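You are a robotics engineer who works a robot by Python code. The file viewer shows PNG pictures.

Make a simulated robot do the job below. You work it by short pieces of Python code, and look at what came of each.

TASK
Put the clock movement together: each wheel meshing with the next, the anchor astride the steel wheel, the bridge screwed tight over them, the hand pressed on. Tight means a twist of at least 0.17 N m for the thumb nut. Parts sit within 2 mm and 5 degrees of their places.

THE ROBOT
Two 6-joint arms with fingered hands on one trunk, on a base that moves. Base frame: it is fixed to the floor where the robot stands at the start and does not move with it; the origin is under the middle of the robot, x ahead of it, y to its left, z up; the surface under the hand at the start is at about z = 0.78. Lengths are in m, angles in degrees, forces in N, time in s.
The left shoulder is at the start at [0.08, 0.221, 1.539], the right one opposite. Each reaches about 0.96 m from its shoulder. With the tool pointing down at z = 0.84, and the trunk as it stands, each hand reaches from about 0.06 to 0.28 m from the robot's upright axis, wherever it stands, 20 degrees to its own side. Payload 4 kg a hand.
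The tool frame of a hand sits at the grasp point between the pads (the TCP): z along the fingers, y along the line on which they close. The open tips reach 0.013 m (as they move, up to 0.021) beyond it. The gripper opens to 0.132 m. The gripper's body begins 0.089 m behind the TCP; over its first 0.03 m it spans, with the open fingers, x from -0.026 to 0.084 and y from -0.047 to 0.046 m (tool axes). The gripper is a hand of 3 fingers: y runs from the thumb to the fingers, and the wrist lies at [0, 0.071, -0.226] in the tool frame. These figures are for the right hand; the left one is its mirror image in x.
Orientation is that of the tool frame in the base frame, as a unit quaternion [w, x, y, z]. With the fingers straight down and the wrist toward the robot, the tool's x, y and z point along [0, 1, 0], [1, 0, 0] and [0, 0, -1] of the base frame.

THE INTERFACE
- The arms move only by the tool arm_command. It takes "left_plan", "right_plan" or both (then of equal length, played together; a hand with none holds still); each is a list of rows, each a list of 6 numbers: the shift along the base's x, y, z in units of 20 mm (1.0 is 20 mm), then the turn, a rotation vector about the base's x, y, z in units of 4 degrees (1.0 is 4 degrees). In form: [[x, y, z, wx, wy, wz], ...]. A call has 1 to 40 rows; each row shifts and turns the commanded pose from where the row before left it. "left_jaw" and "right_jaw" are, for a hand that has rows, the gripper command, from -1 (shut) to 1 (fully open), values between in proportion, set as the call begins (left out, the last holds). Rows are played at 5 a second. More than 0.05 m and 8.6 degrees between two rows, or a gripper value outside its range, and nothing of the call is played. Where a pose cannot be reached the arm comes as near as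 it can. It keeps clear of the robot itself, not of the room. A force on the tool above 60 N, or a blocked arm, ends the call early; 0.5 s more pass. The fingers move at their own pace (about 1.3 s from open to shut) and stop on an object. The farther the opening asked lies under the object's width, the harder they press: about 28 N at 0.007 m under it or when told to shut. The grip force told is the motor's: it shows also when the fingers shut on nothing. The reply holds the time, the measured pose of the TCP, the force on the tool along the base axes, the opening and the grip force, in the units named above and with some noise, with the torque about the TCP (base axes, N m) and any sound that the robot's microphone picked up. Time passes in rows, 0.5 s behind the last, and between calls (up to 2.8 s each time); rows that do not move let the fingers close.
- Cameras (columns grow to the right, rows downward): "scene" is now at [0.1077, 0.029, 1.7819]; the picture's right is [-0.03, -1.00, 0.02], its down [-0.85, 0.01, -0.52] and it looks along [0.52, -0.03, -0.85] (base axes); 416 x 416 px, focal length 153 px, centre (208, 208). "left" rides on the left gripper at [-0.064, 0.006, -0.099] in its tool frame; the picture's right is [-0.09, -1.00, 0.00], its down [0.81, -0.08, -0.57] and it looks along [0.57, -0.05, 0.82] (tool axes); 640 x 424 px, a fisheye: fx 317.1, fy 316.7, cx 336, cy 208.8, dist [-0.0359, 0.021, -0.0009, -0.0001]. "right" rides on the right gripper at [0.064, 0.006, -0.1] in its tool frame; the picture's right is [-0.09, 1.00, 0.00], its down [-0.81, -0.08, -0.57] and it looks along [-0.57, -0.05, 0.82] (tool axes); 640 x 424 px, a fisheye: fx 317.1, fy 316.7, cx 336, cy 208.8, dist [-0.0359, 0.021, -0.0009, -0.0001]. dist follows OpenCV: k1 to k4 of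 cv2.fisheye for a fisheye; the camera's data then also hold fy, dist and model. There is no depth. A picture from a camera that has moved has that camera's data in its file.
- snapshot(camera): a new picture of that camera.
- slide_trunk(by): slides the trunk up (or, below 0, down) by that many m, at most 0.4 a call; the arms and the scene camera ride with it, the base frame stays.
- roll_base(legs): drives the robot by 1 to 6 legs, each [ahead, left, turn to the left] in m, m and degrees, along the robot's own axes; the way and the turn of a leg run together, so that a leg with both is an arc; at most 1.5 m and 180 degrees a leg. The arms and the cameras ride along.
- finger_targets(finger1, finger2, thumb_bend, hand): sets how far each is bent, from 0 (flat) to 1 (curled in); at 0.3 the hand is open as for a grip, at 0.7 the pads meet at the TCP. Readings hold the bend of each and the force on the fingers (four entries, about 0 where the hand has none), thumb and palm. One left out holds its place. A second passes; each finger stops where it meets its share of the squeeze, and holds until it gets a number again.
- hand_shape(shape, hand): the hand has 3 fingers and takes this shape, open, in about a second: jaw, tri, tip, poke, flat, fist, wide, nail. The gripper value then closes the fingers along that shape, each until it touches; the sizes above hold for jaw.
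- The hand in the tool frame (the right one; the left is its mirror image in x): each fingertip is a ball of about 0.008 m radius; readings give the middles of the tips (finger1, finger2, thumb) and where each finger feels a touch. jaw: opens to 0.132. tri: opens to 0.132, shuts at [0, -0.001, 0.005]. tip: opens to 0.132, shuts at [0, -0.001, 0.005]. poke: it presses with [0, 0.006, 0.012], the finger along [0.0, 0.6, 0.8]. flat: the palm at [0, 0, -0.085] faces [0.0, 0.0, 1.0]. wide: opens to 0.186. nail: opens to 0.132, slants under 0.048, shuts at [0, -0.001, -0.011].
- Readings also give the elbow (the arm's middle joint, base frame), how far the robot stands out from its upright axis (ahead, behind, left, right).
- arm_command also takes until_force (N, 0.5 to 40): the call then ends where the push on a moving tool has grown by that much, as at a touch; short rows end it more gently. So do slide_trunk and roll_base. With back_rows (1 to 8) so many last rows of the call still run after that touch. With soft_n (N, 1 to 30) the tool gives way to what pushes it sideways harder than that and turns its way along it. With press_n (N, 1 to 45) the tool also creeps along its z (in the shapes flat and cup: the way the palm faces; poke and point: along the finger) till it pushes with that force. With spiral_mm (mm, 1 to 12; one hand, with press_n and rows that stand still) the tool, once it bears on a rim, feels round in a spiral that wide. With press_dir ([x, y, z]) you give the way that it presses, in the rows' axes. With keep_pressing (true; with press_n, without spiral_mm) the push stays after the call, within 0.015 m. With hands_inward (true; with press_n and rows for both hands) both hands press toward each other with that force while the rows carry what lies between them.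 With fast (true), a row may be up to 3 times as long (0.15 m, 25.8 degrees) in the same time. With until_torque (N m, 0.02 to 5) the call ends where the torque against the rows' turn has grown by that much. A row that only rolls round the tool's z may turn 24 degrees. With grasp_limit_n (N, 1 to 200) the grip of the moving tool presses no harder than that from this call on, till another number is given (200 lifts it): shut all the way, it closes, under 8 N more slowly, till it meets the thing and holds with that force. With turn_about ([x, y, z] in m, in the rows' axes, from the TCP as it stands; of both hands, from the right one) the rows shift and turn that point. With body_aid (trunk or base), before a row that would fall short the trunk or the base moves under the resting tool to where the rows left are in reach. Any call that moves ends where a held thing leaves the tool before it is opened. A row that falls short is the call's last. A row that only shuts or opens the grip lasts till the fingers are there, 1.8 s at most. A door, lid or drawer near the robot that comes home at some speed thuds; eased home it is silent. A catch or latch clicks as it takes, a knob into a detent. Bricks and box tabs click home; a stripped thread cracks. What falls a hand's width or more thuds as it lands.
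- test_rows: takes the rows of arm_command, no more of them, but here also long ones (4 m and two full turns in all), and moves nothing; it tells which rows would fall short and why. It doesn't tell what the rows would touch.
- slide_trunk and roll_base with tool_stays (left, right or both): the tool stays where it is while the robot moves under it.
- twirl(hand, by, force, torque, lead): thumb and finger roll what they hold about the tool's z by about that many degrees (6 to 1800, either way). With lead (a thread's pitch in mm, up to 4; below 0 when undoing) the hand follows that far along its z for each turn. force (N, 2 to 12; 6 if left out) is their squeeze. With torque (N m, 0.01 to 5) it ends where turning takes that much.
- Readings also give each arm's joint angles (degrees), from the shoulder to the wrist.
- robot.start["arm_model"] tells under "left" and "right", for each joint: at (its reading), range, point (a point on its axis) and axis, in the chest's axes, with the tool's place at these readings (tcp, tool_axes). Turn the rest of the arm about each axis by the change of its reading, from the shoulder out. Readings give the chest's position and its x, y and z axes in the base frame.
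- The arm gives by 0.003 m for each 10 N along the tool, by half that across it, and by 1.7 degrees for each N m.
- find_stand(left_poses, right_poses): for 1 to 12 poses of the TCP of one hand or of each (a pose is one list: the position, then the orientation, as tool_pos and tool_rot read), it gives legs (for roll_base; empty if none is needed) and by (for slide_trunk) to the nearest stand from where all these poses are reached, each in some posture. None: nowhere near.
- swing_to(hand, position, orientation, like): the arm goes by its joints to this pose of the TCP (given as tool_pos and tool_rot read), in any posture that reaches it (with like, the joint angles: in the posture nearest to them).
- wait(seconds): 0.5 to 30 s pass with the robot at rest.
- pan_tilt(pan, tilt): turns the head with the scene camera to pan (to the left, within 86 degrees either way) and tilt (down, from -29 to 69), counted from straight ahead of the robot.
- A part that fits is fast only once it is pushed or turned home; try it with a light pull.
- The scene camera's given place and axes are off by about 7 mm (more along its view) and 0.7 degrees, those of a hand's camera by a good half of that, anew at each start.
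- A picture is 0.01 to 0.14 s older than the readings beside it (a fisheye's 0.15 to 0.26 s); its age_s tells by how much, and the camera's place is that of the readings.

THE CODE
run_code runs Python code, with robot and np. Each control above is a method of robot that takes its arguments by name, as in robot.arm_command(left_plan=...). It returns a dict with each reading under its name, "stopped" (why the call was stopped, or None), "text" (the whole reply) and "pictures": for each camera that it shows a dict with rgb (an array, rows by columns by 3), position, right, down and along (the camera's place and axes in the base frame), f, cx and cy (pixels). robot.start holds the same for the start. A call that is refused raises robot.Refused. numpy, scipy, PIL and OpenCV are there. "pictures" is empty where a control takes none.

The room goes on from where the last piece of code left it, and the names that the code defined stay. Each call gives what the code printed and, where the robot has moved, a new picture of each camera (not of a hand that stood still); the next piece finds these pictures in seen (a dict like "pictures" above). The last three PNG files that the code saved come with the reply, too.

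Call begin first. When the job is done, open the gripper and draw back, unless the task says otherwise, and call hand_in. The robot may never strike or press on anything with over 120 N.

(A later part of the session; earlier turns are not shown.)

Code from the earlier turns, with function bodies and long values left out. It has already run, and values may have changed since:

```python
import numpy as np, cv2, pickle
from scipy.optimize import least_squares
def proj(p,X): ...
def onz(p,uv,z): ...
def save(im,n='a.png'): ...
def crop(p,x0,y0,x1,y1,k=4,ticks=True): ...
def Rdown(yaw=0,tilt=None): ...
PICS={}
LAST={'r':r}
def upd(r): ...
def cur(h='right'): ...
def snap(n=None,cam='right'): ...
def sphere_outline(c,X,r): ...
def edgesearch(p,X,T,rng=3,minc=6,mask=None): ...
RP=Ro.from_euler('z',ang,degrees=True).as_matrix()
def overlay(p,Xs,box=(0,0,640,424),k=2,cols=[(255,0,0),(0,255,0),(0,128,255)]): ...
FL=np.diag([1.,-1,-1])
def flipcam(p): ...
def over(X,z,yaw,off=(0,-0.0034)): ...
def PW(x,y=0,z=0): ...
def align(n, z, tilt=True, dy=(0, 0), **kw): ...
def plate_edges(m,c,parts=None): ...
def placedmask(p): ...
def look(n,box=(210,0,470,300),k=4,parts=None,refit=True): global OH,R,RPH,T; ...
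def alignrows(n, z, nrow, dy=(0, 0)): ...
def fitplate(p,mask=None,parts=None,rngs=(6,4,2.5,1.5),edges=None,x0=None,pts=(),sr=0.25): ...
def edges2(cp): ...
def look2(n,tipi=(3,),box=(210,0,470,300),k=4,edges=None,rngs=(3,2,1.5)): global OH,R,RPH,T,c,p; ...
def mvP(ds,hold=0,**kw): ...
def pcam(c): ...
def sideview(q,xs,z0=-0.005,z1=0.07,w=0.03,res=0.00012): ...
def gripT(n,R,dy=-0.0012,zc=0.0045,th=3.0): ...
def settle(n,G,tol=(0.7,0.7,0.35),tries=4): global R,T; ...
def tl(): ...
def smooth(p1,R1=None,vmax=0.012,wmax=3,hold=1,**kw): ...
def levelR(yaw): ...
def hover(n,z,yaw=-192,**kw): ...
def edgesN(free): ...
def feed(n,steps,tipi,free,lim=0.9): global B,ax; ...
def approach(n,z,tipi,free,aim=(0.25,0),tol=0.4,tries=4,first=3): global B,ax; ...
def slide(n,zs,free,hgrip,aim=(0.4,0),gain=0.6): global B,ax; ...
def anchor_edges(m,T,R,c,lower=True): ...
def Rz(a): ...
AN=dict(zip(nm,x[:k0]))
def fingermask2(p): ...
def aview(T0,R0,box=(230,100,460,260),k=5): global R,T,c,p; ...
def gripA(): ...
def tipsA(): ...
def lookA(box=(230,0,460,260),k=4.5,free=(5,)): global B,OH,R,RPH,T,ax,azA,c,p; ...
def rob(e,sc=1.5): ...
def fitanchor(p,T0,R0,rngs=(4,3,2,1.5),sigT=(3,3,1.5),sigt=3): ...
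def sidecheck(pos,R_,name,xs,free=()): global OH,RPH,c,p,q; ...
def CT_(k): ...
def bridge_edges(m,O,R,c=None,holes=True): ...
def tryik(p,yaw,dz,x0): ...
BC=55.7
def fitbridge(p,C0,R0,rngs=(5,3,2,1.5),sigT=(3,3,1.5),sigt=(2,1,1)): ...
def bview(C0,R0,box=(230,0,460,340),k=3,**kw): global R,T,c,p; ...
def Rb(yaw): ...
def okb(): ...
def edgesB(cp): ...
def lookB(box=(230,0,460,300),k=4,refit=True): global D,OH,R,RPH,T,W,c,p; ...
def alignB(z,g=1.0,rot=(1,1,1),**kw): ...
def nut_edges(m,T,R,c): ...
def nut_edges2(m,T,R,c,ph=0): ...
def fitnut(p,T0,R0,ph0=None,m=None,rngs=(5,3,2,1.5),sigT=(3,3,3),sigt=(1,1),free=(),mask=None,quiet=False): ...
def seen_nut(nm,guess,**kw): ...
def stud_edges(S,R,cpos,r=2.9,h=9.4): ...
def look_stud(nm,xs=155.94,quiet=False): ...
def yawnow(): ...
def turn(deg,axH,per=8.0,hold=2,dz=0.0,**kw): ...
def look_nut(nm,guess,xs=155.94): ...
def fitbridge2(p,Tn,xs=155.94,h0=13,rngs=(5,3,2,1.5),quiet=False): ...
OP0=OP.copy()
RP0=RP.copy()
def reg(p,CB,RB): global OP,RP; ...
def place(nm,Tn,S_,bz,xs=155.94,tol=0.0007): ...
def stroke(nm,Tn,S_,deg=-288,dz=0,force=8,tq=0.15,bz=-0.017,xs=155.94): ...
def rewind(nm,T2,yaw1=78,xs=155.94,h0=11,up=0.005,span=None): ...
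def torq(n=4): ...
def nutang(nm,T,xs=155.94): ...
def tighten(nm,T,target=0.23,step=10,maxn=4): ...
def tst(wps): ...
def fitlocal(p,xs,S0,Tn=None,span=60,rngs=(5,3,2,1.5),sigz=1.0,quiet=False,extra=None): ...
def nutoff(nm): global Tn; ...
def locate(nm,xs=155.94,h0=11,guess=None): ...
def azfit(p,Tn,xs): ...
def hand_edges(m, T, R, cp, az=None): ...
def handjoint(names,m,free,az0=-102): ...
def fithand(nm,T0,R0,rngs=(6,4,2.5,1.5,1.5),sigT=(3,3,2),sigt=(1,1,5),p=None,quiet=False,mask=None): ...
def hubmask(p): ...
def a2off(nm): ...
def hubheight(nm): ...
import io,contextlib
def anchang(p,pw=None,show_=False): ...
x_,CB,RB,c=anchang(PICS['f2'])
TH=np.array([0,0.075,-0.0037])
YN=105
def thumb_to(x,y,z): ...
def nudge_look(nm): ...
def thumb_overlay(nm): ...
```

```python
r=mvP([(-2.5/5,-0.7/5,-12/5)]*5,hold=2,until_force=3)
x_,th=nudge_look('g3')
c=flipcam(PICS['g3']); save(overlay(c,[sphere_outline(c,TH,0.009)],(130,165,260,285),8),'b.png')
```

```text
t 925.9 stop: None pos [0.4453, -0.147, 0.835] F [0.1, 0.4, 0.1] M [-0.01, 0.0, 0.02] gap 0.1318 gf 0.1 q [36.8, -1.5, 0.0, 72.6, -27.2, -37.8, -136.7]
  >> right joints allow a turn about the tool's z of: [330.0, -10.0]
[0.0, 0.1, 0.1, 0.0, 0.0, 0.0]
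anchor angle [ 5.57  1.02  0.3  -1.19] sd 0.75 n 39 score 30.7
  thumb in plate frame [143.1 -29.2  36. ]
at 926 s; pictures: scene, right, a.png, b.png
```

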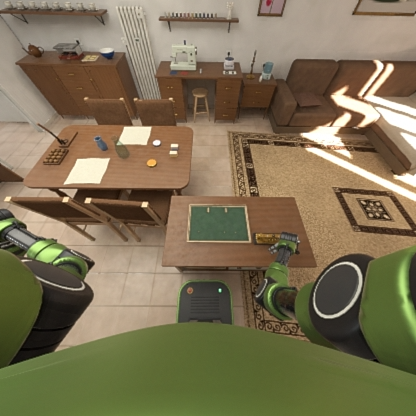

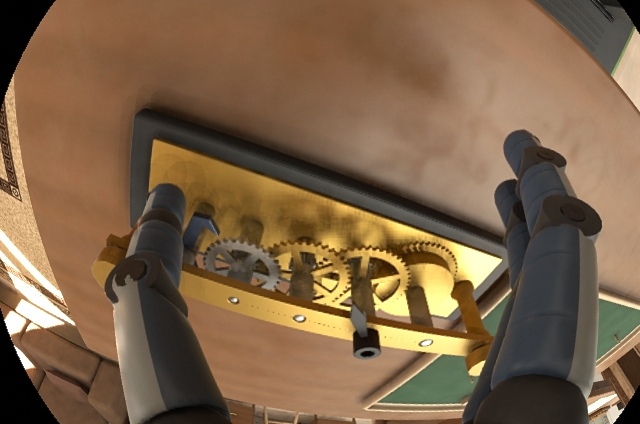

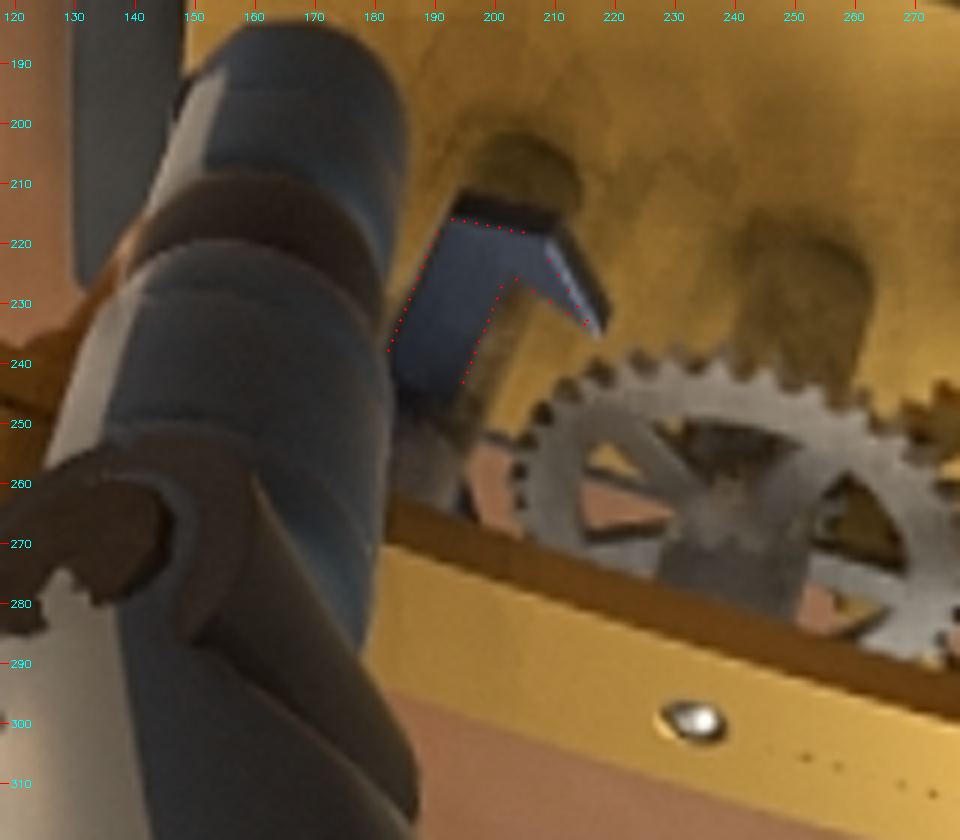

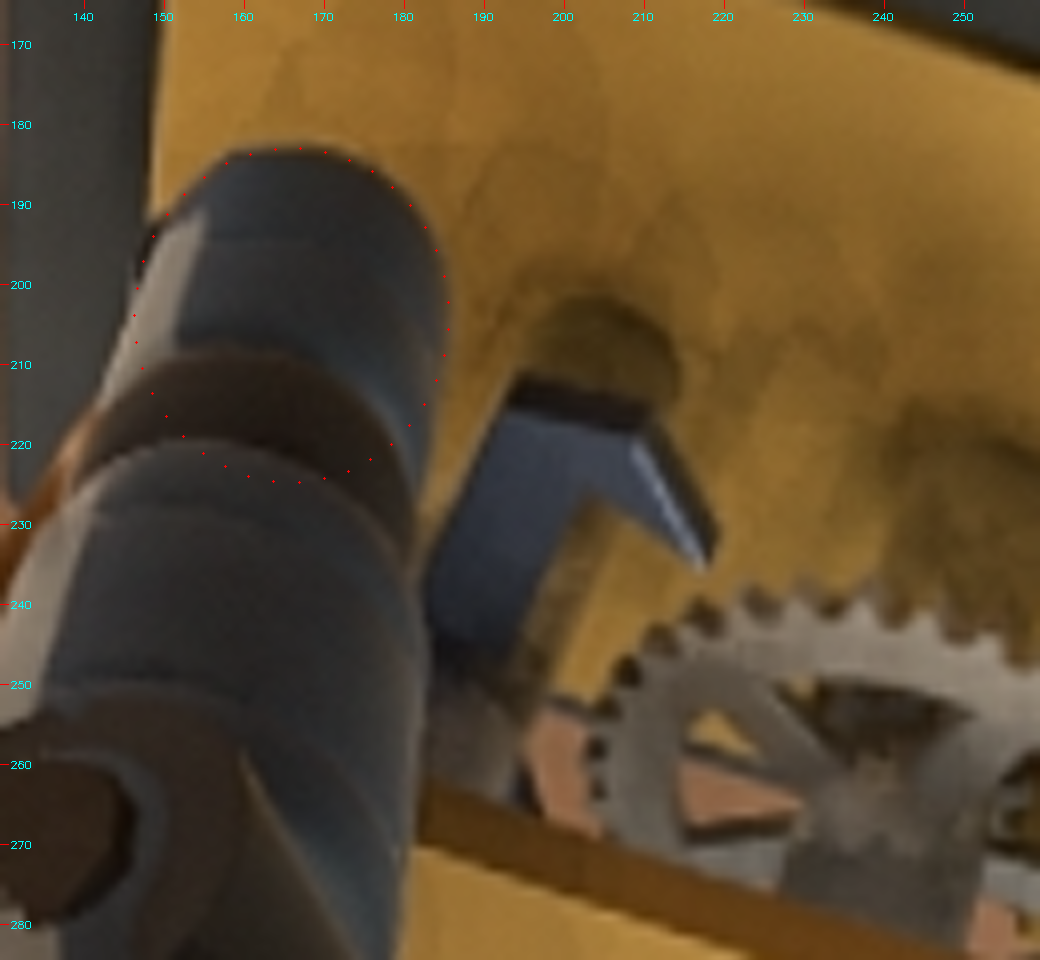

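```python
def track(p0,p1,box,guess=(0,0),s=12):
    k=6; g=lambda p: cv2.resize(p['rgb'].astype(np.float32),None,fx=k,fy=k,interpolation=cv2.INTER_CUBIC)
    x0,y0,x1,y1=box; a=g(p0)[y0*k:y1*k,x0*k:x1*k]; gx,gy=int(round(guess[0])),int(round(guess[1]))
    b=g(p1)[(y0+gy-s)*k:(y1+gy+s)*k,(x0+gx-s)*k:(x1+gx+s)*k]
    m=cv2.matchTemplate(b,a,cv2.TM_CCOEFF_NORMED); _,v,_,l=cv2.minMaxLoc(m)
    return np.array([l[0]/k-s+gx,l[1]/k-s+gy]),v
p0=PICS['g3']; c0=flipcam(p0); RPH_=(p0['tR']@FL).T@RP
boxA=(201,208,222,239); boxB=(222,236,264,275)
def relshift(nm):
    p=snap(nm); o=[]
    for bx in(boxA,boxB):
        d,v=track(p0,p,bx); u=np.array([(bx[0]+bx[2])/2,(bx[1]+bx[3])/2])
        X=onz(c0,[u,u+d],-0.003); o.append(RPH_.T@(X[1]-X[0])*1000); print('   px',d.round(2),round(v,2),end='')
    rel=o[0]-o[1]; print('  hand moved',(-o[1][:2]).round(2),' arm end moved',rel[:2].round(2),'-> deg',round(np.degrees(rel[0]/21),1))
    return rel
r=mvP([(-0.7,0.1,-0.2)]*4,hold=2,until_force=3); rel=relshift('g4')
for i in range(6):
    if rel[0]<-1.1: break
    r=mvP([(-0.3,0,0)]*2,hold=3,until_force=3); rel=relshift('g5')
    if r['stopped']: break
save(np.hstack([crop(PICS[k],140,175,260,285,6) for k in('g3','g5' if 'g5' in PICS else 'g4')]),'b.png')
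```

```text
t 927.3 stop: None pos [0.4461, -0.144, 0.8341] F [0.2, -0.6, 0.2] M [0.02, 0.0, 0.0] gap 0.1318 gf 0.1 q [36.3, -1.6, 0.0, 72.5, -27.7, -37.8, -135.8]
  >> right joints allow a turn about the tool's z of: [330.0, -10.0]
[0.1, 0.1, 0.0, 0.1, 0.1, 0.1]
   px [-6.83 -1.67] 0.98   px [-6.5  -1.33] 0.96  hand moved [-3.03 -0.53]  arm end moved [ 0.12 -0.11] -> deg 0.3
t 928.5 stop: None pos [0.4461, -0.144, 0.834] F [-0.3, -0.6, -0.3] M [0.01, 0.01, -0.01] gap 0.1318 gf 0.1 q [36.3, -1.6, 0.0, 72.5, -27.7, -37.8, -135.8]
  >> right joints allow a turn about the tool's z of: [330.0, -10.0]
[0.0, 0.0, 0.0, 0.0, 0.0, 0.0]
   px [-6.83 -1.5 ] 0.98   px [-6.67 -1.33] 0.96  hand moved [-3.11 -0.57]  arm end moved [ 0.03 -0.05] -> deg 0.1
t 929.7 stop: None pos [0.4483, -0.1424, 0.8348] F [0.3, 0.1, 0.4] M [-0.01, -0.01, 0.01] gap 0.1318 gf 0.1 q [36.2, -1.7, 0.0, 72.6, -27.8, -37.8, -135.7]
  >> right joints allow a turn about the tool's z of: [330.0, -10.0]
[0.1, 0.0, 0.0, 0.0, 0.0, 0.0]
   px [-7.5  -0.83] 0.98   px [-8.5 -1.5] 0.96  hand moved [-3.94 -0.85]  arm end moved [-0.56  0.17] -> deg -1.5
t 930.9 stop: None pos [0.4474, -0.1426, 0.8341] F [0.5, -0.5, -0.4] M [0.0, 0.02, 0.02] gap 0.1318 gf 0.2 q [36.0, -1.6, 0.0, 72.5, -27.9, -37.9, -135.4]
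  >> right joints allow a turn about the tool's z of: [330.0, -10.0]
[0.0, 0.0, 0.0, 0.0, 0.1, 0.0]
   px [-7.67 -1.5 ] 0.95   px [-9.83 -3.17] 0.95  hand moved [-4.74 -0.09]  arm end moved [-1.23  0.6 ] -> deg -3.4
at 931 s; pictures: scene, right, b.png
```

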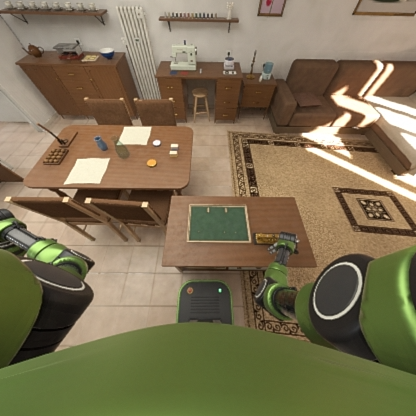

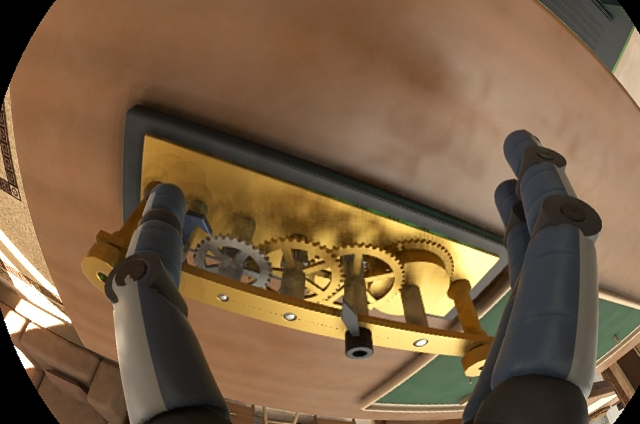

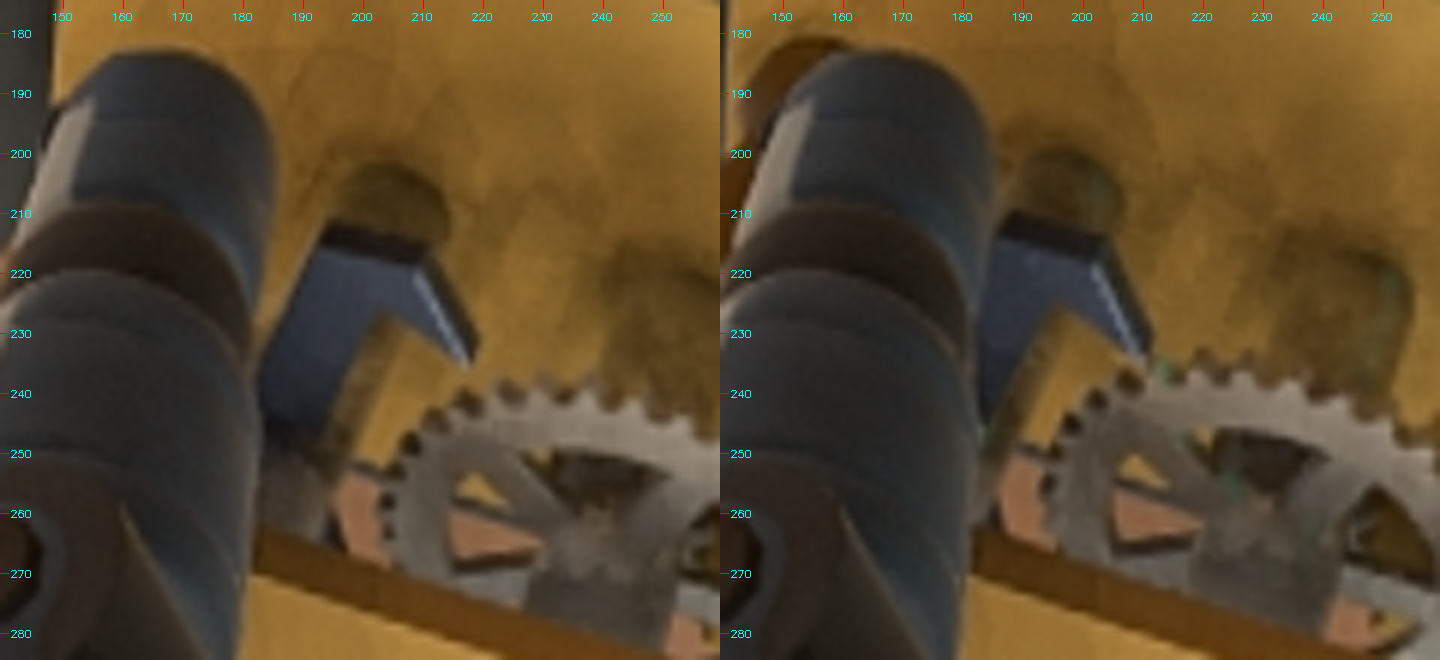

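```python
r=mvP([(1.0,-0.5,0)]*4,hold=1)
r=mvP([(0,-0.3,6)]*10,hold=0,until_force=5)
assert not r['stopped']
r=smooth(over(PW(120,30,0),0.915,78,off=(0,0)),Rdown(78),vmax=0.015,wmax=4,hold=2)
p=snap('f3'); x_,CB,RB,c=anchang(p,show_=True)
print('bridge centre world',(p['tp']+p['tR']@FL@CB).round(4),'at first',(OP0+RP0[:,0]*BC/1000).round(4))
save(np.vstack([crop(PICS[k],230,0,620,125,3.6) for k in('f2','f3')]),'b.png')
```

```text
t 932.0 stop: None pos [0.4445, -0.1454, 0.8337] F [-0.2, 0.3, 0.1] M [-0.03, 0.01, -0.03] gap 0.1318 gf 0.0 q [36.8, -1.6, 0.0, 72.4, -27.4, -37.5, -136.4]
  >> right joints allow a turn about the tool's z of: [330.0, -10.0]
[0.1, 0.0, 0.0, 0.0, 0.0, 0.1]
t 934.9 stop: None pos [0.4404, -0.1438, 0.8949] F [-0.3, 1.2, -0.2] M [0.0, -0.02, 0.03] gap 0.1318 gf 0.0 q [37.0, -5.5, 0.0, 87.3, -22.2, -47.3, -143.5]
  >> right joints allow a turn about the tool's z of: [140.0, -10.0]
[0.1, 0.0, 0.0, 0.1, 0.0, 0.1]
t 937.3 stop: None pos [0.5233, -0.2111, 0.9148] F [0.7, -0.3, 0.5] M [0.02, 0.0, 0.0] gap 0.1318 gf 0.0 q [31.4, 14.2, 0.0, 67.1, -38.0, -63.5, -109.0]
  >> right joints allow a turn about the tool's z of: [110.0, -40.0]
anchor angle [-0.05  0.76 -0.26  0.28] sd 0.24 n 66 score 48.1
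bridge centre world [ 0.5094 -0.1403  0.849 ] at first [ 0.5112 -0.1408  0.797 ]
at 937 s; pictures: scene, right, a.png, b.png
```

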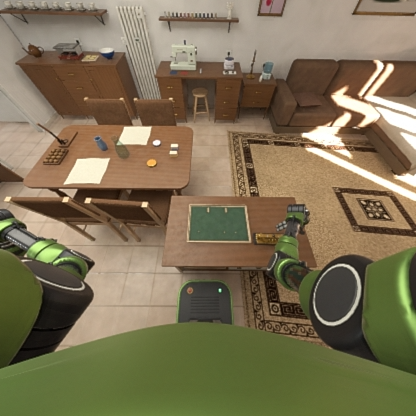

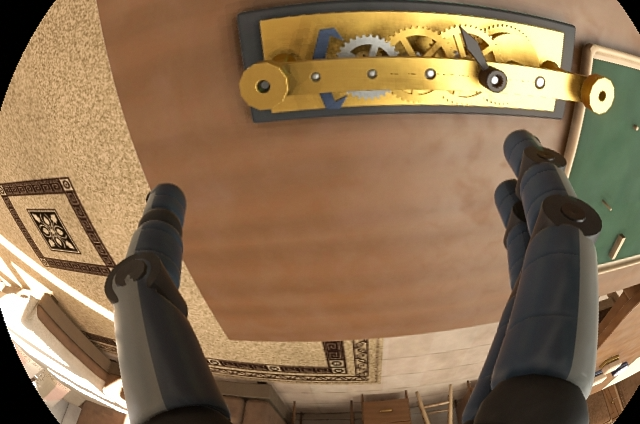

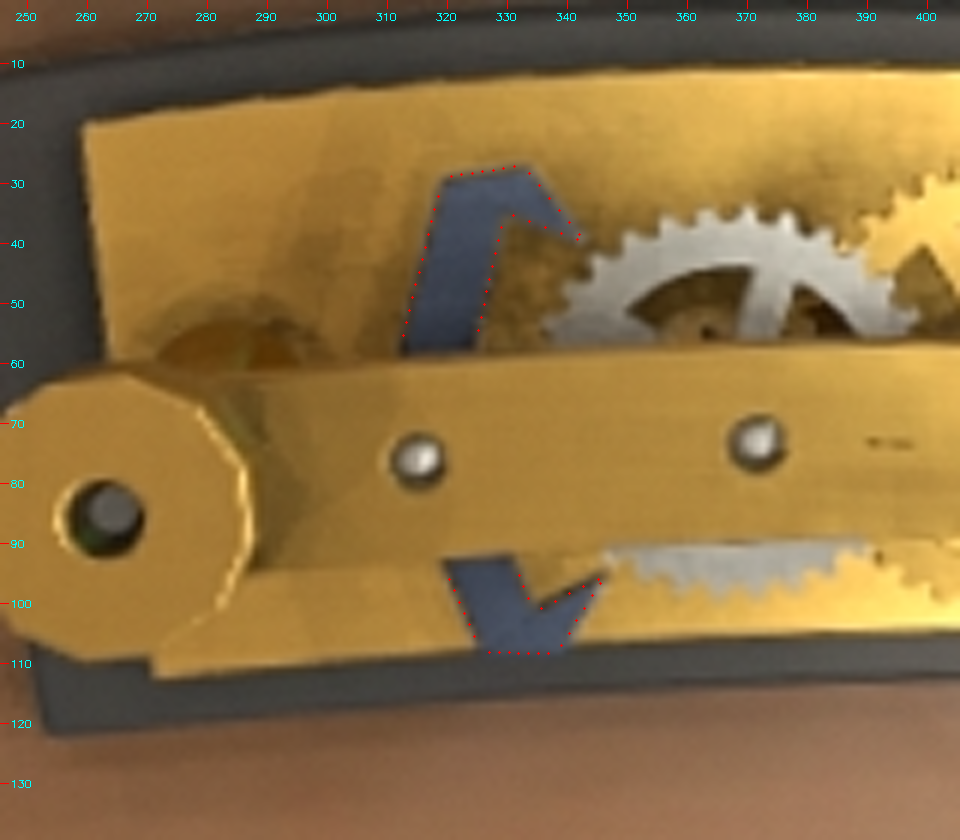

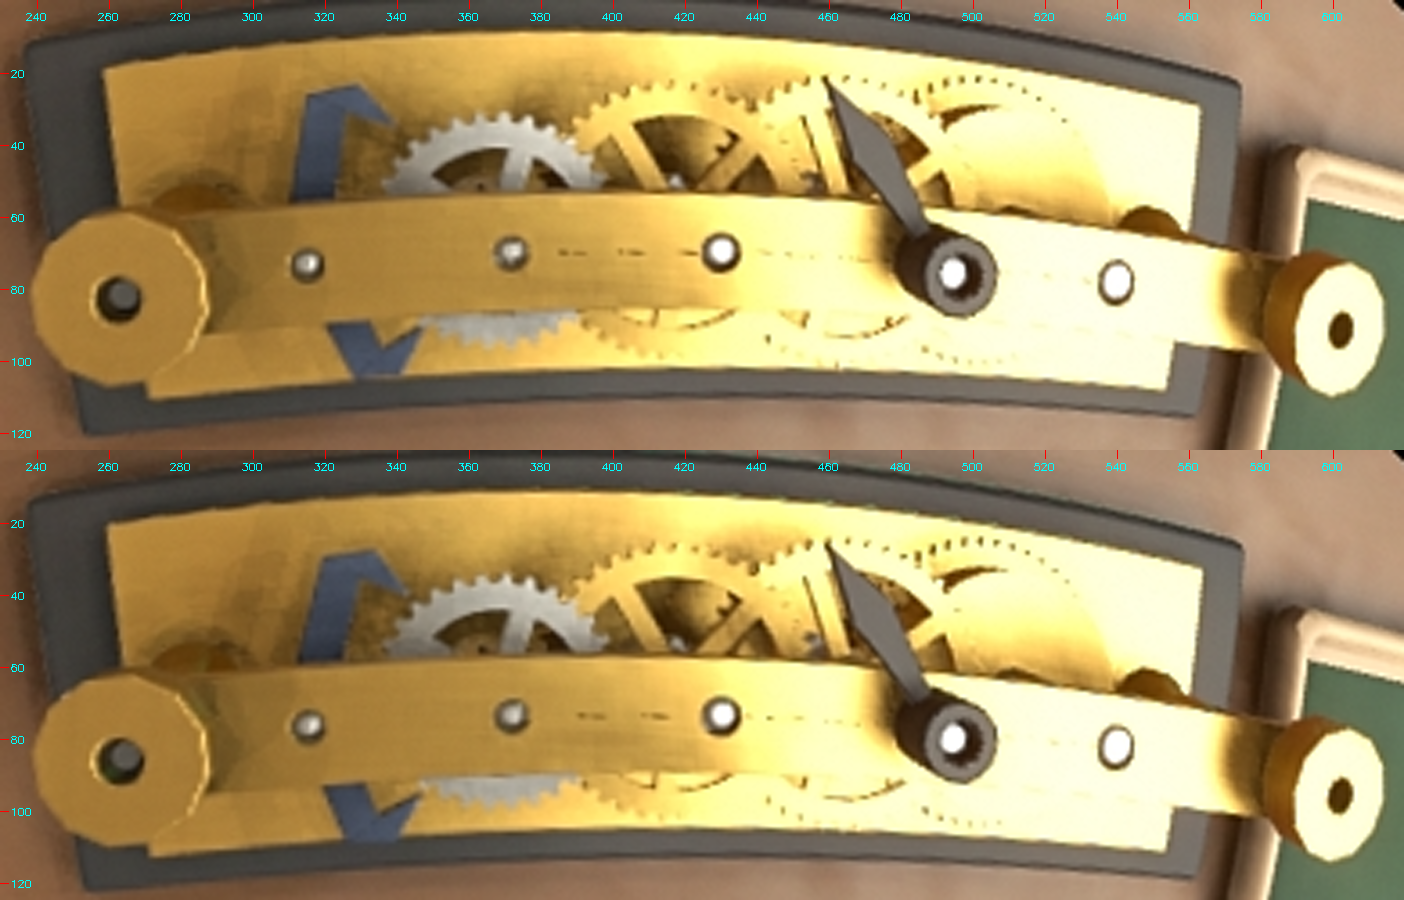

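```python
tp,_=cur()
r=smooth([tp[0]-0.03,tp[1],1.0],Rdown(78),vmax=0.02,hold=0)
p=snap('f4')
r=smooth([0.43,-0.24,1.06],Rdown(78),vmax=0.02,hold=2)
r=upd(robot.wait(seconds=2.0)); print(r['right_finger_gap'],r['left_finger_gap'],r['right_mean force'],r['left_mean force'],[l for l in r['text'].split('\n') if 'heard' in l])
p=snap('f5'); uv=proj(p,PW(55,0,40))[0]; print(uv)
save(crop(p,max(0,int(uv[0]-130)),max(0,int(uv[1]-55)),min(640,int(uv[0]+130)),int(uv[1]+55),5),'a.png')
s=snap('f6',cam='scene'); save(crop(s,150,180,330,280,6),'b.png')
```

```text
t 939.1 stop: None pos [0.4919, -0.2106, 0.9993] F [0.0, -0.1, -0.3] M [-0.01, -0.03, -0.02] gap 0.1318 gf 0.1 q [34.2, 8.8, 0.0, 88.5, -33.6, -74.8, -121.4]
  >> right joints allow a turn about the tool's z of: [70.0, -40.0]
t 941.0 stop: None pos [0.4314, -0.2403, 1.0602] F [-0.3, -0.5, -0.6] M [-0.02, 0.0, -0.02] gap 0.1318 gf 0.0 q [43.0, 7.3, 0.0, 100.5, -28.7, -79.4, -134.6]
  >> right joints allow a turn about the tool's z of: [60.0, -30.0]
0.1318 0.1319 [-0.08, 0.04, -0.34] [-0.23, 0.1, -0.13] []
[443.5653 120.9522]
at 943 s; pictures: scene, right, a.png, b.png
```

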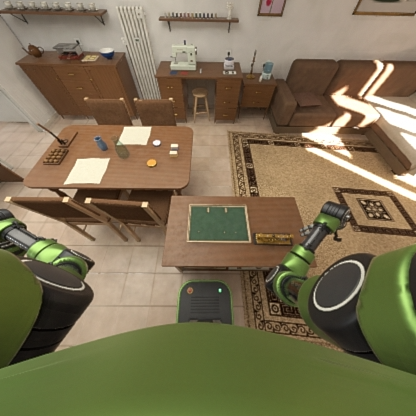

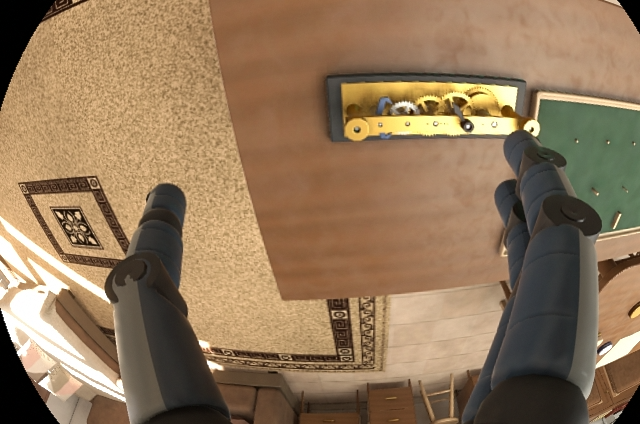

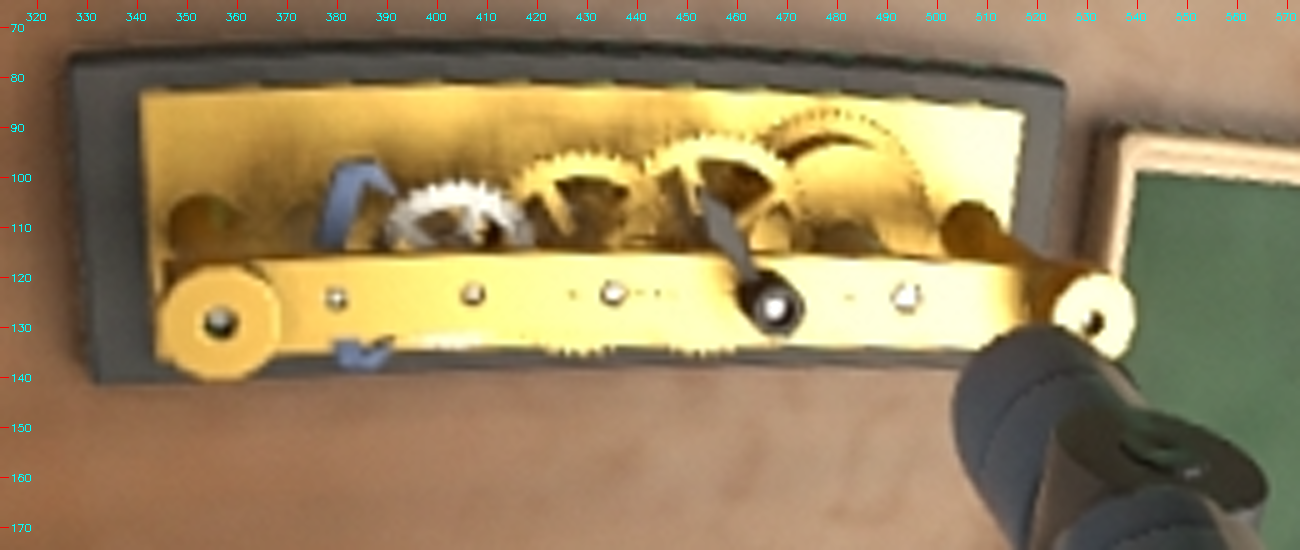

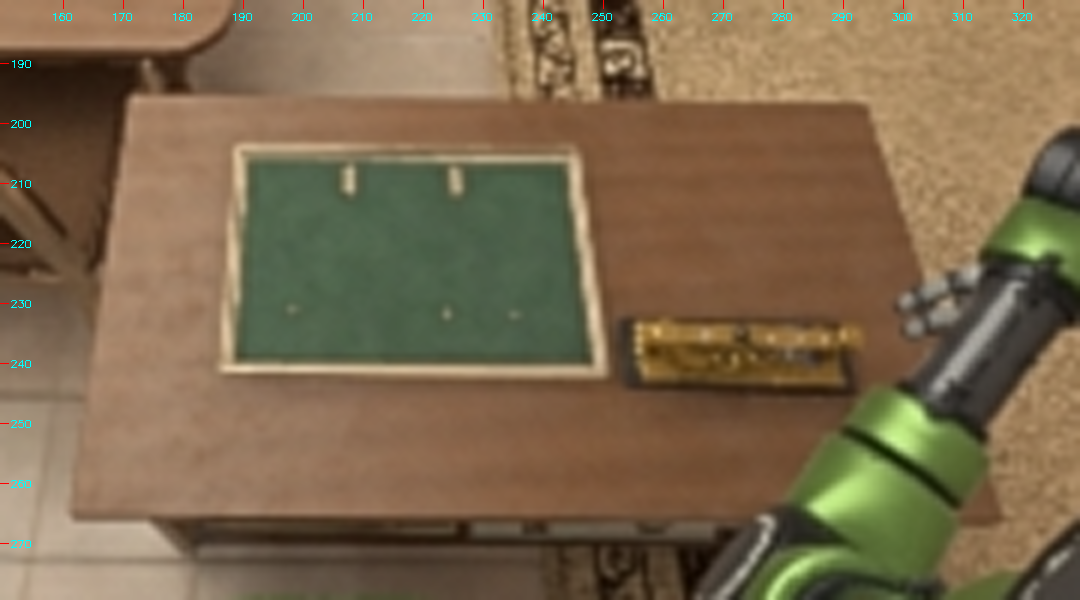

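Request:
hand_in()

```text
Handed in.
```

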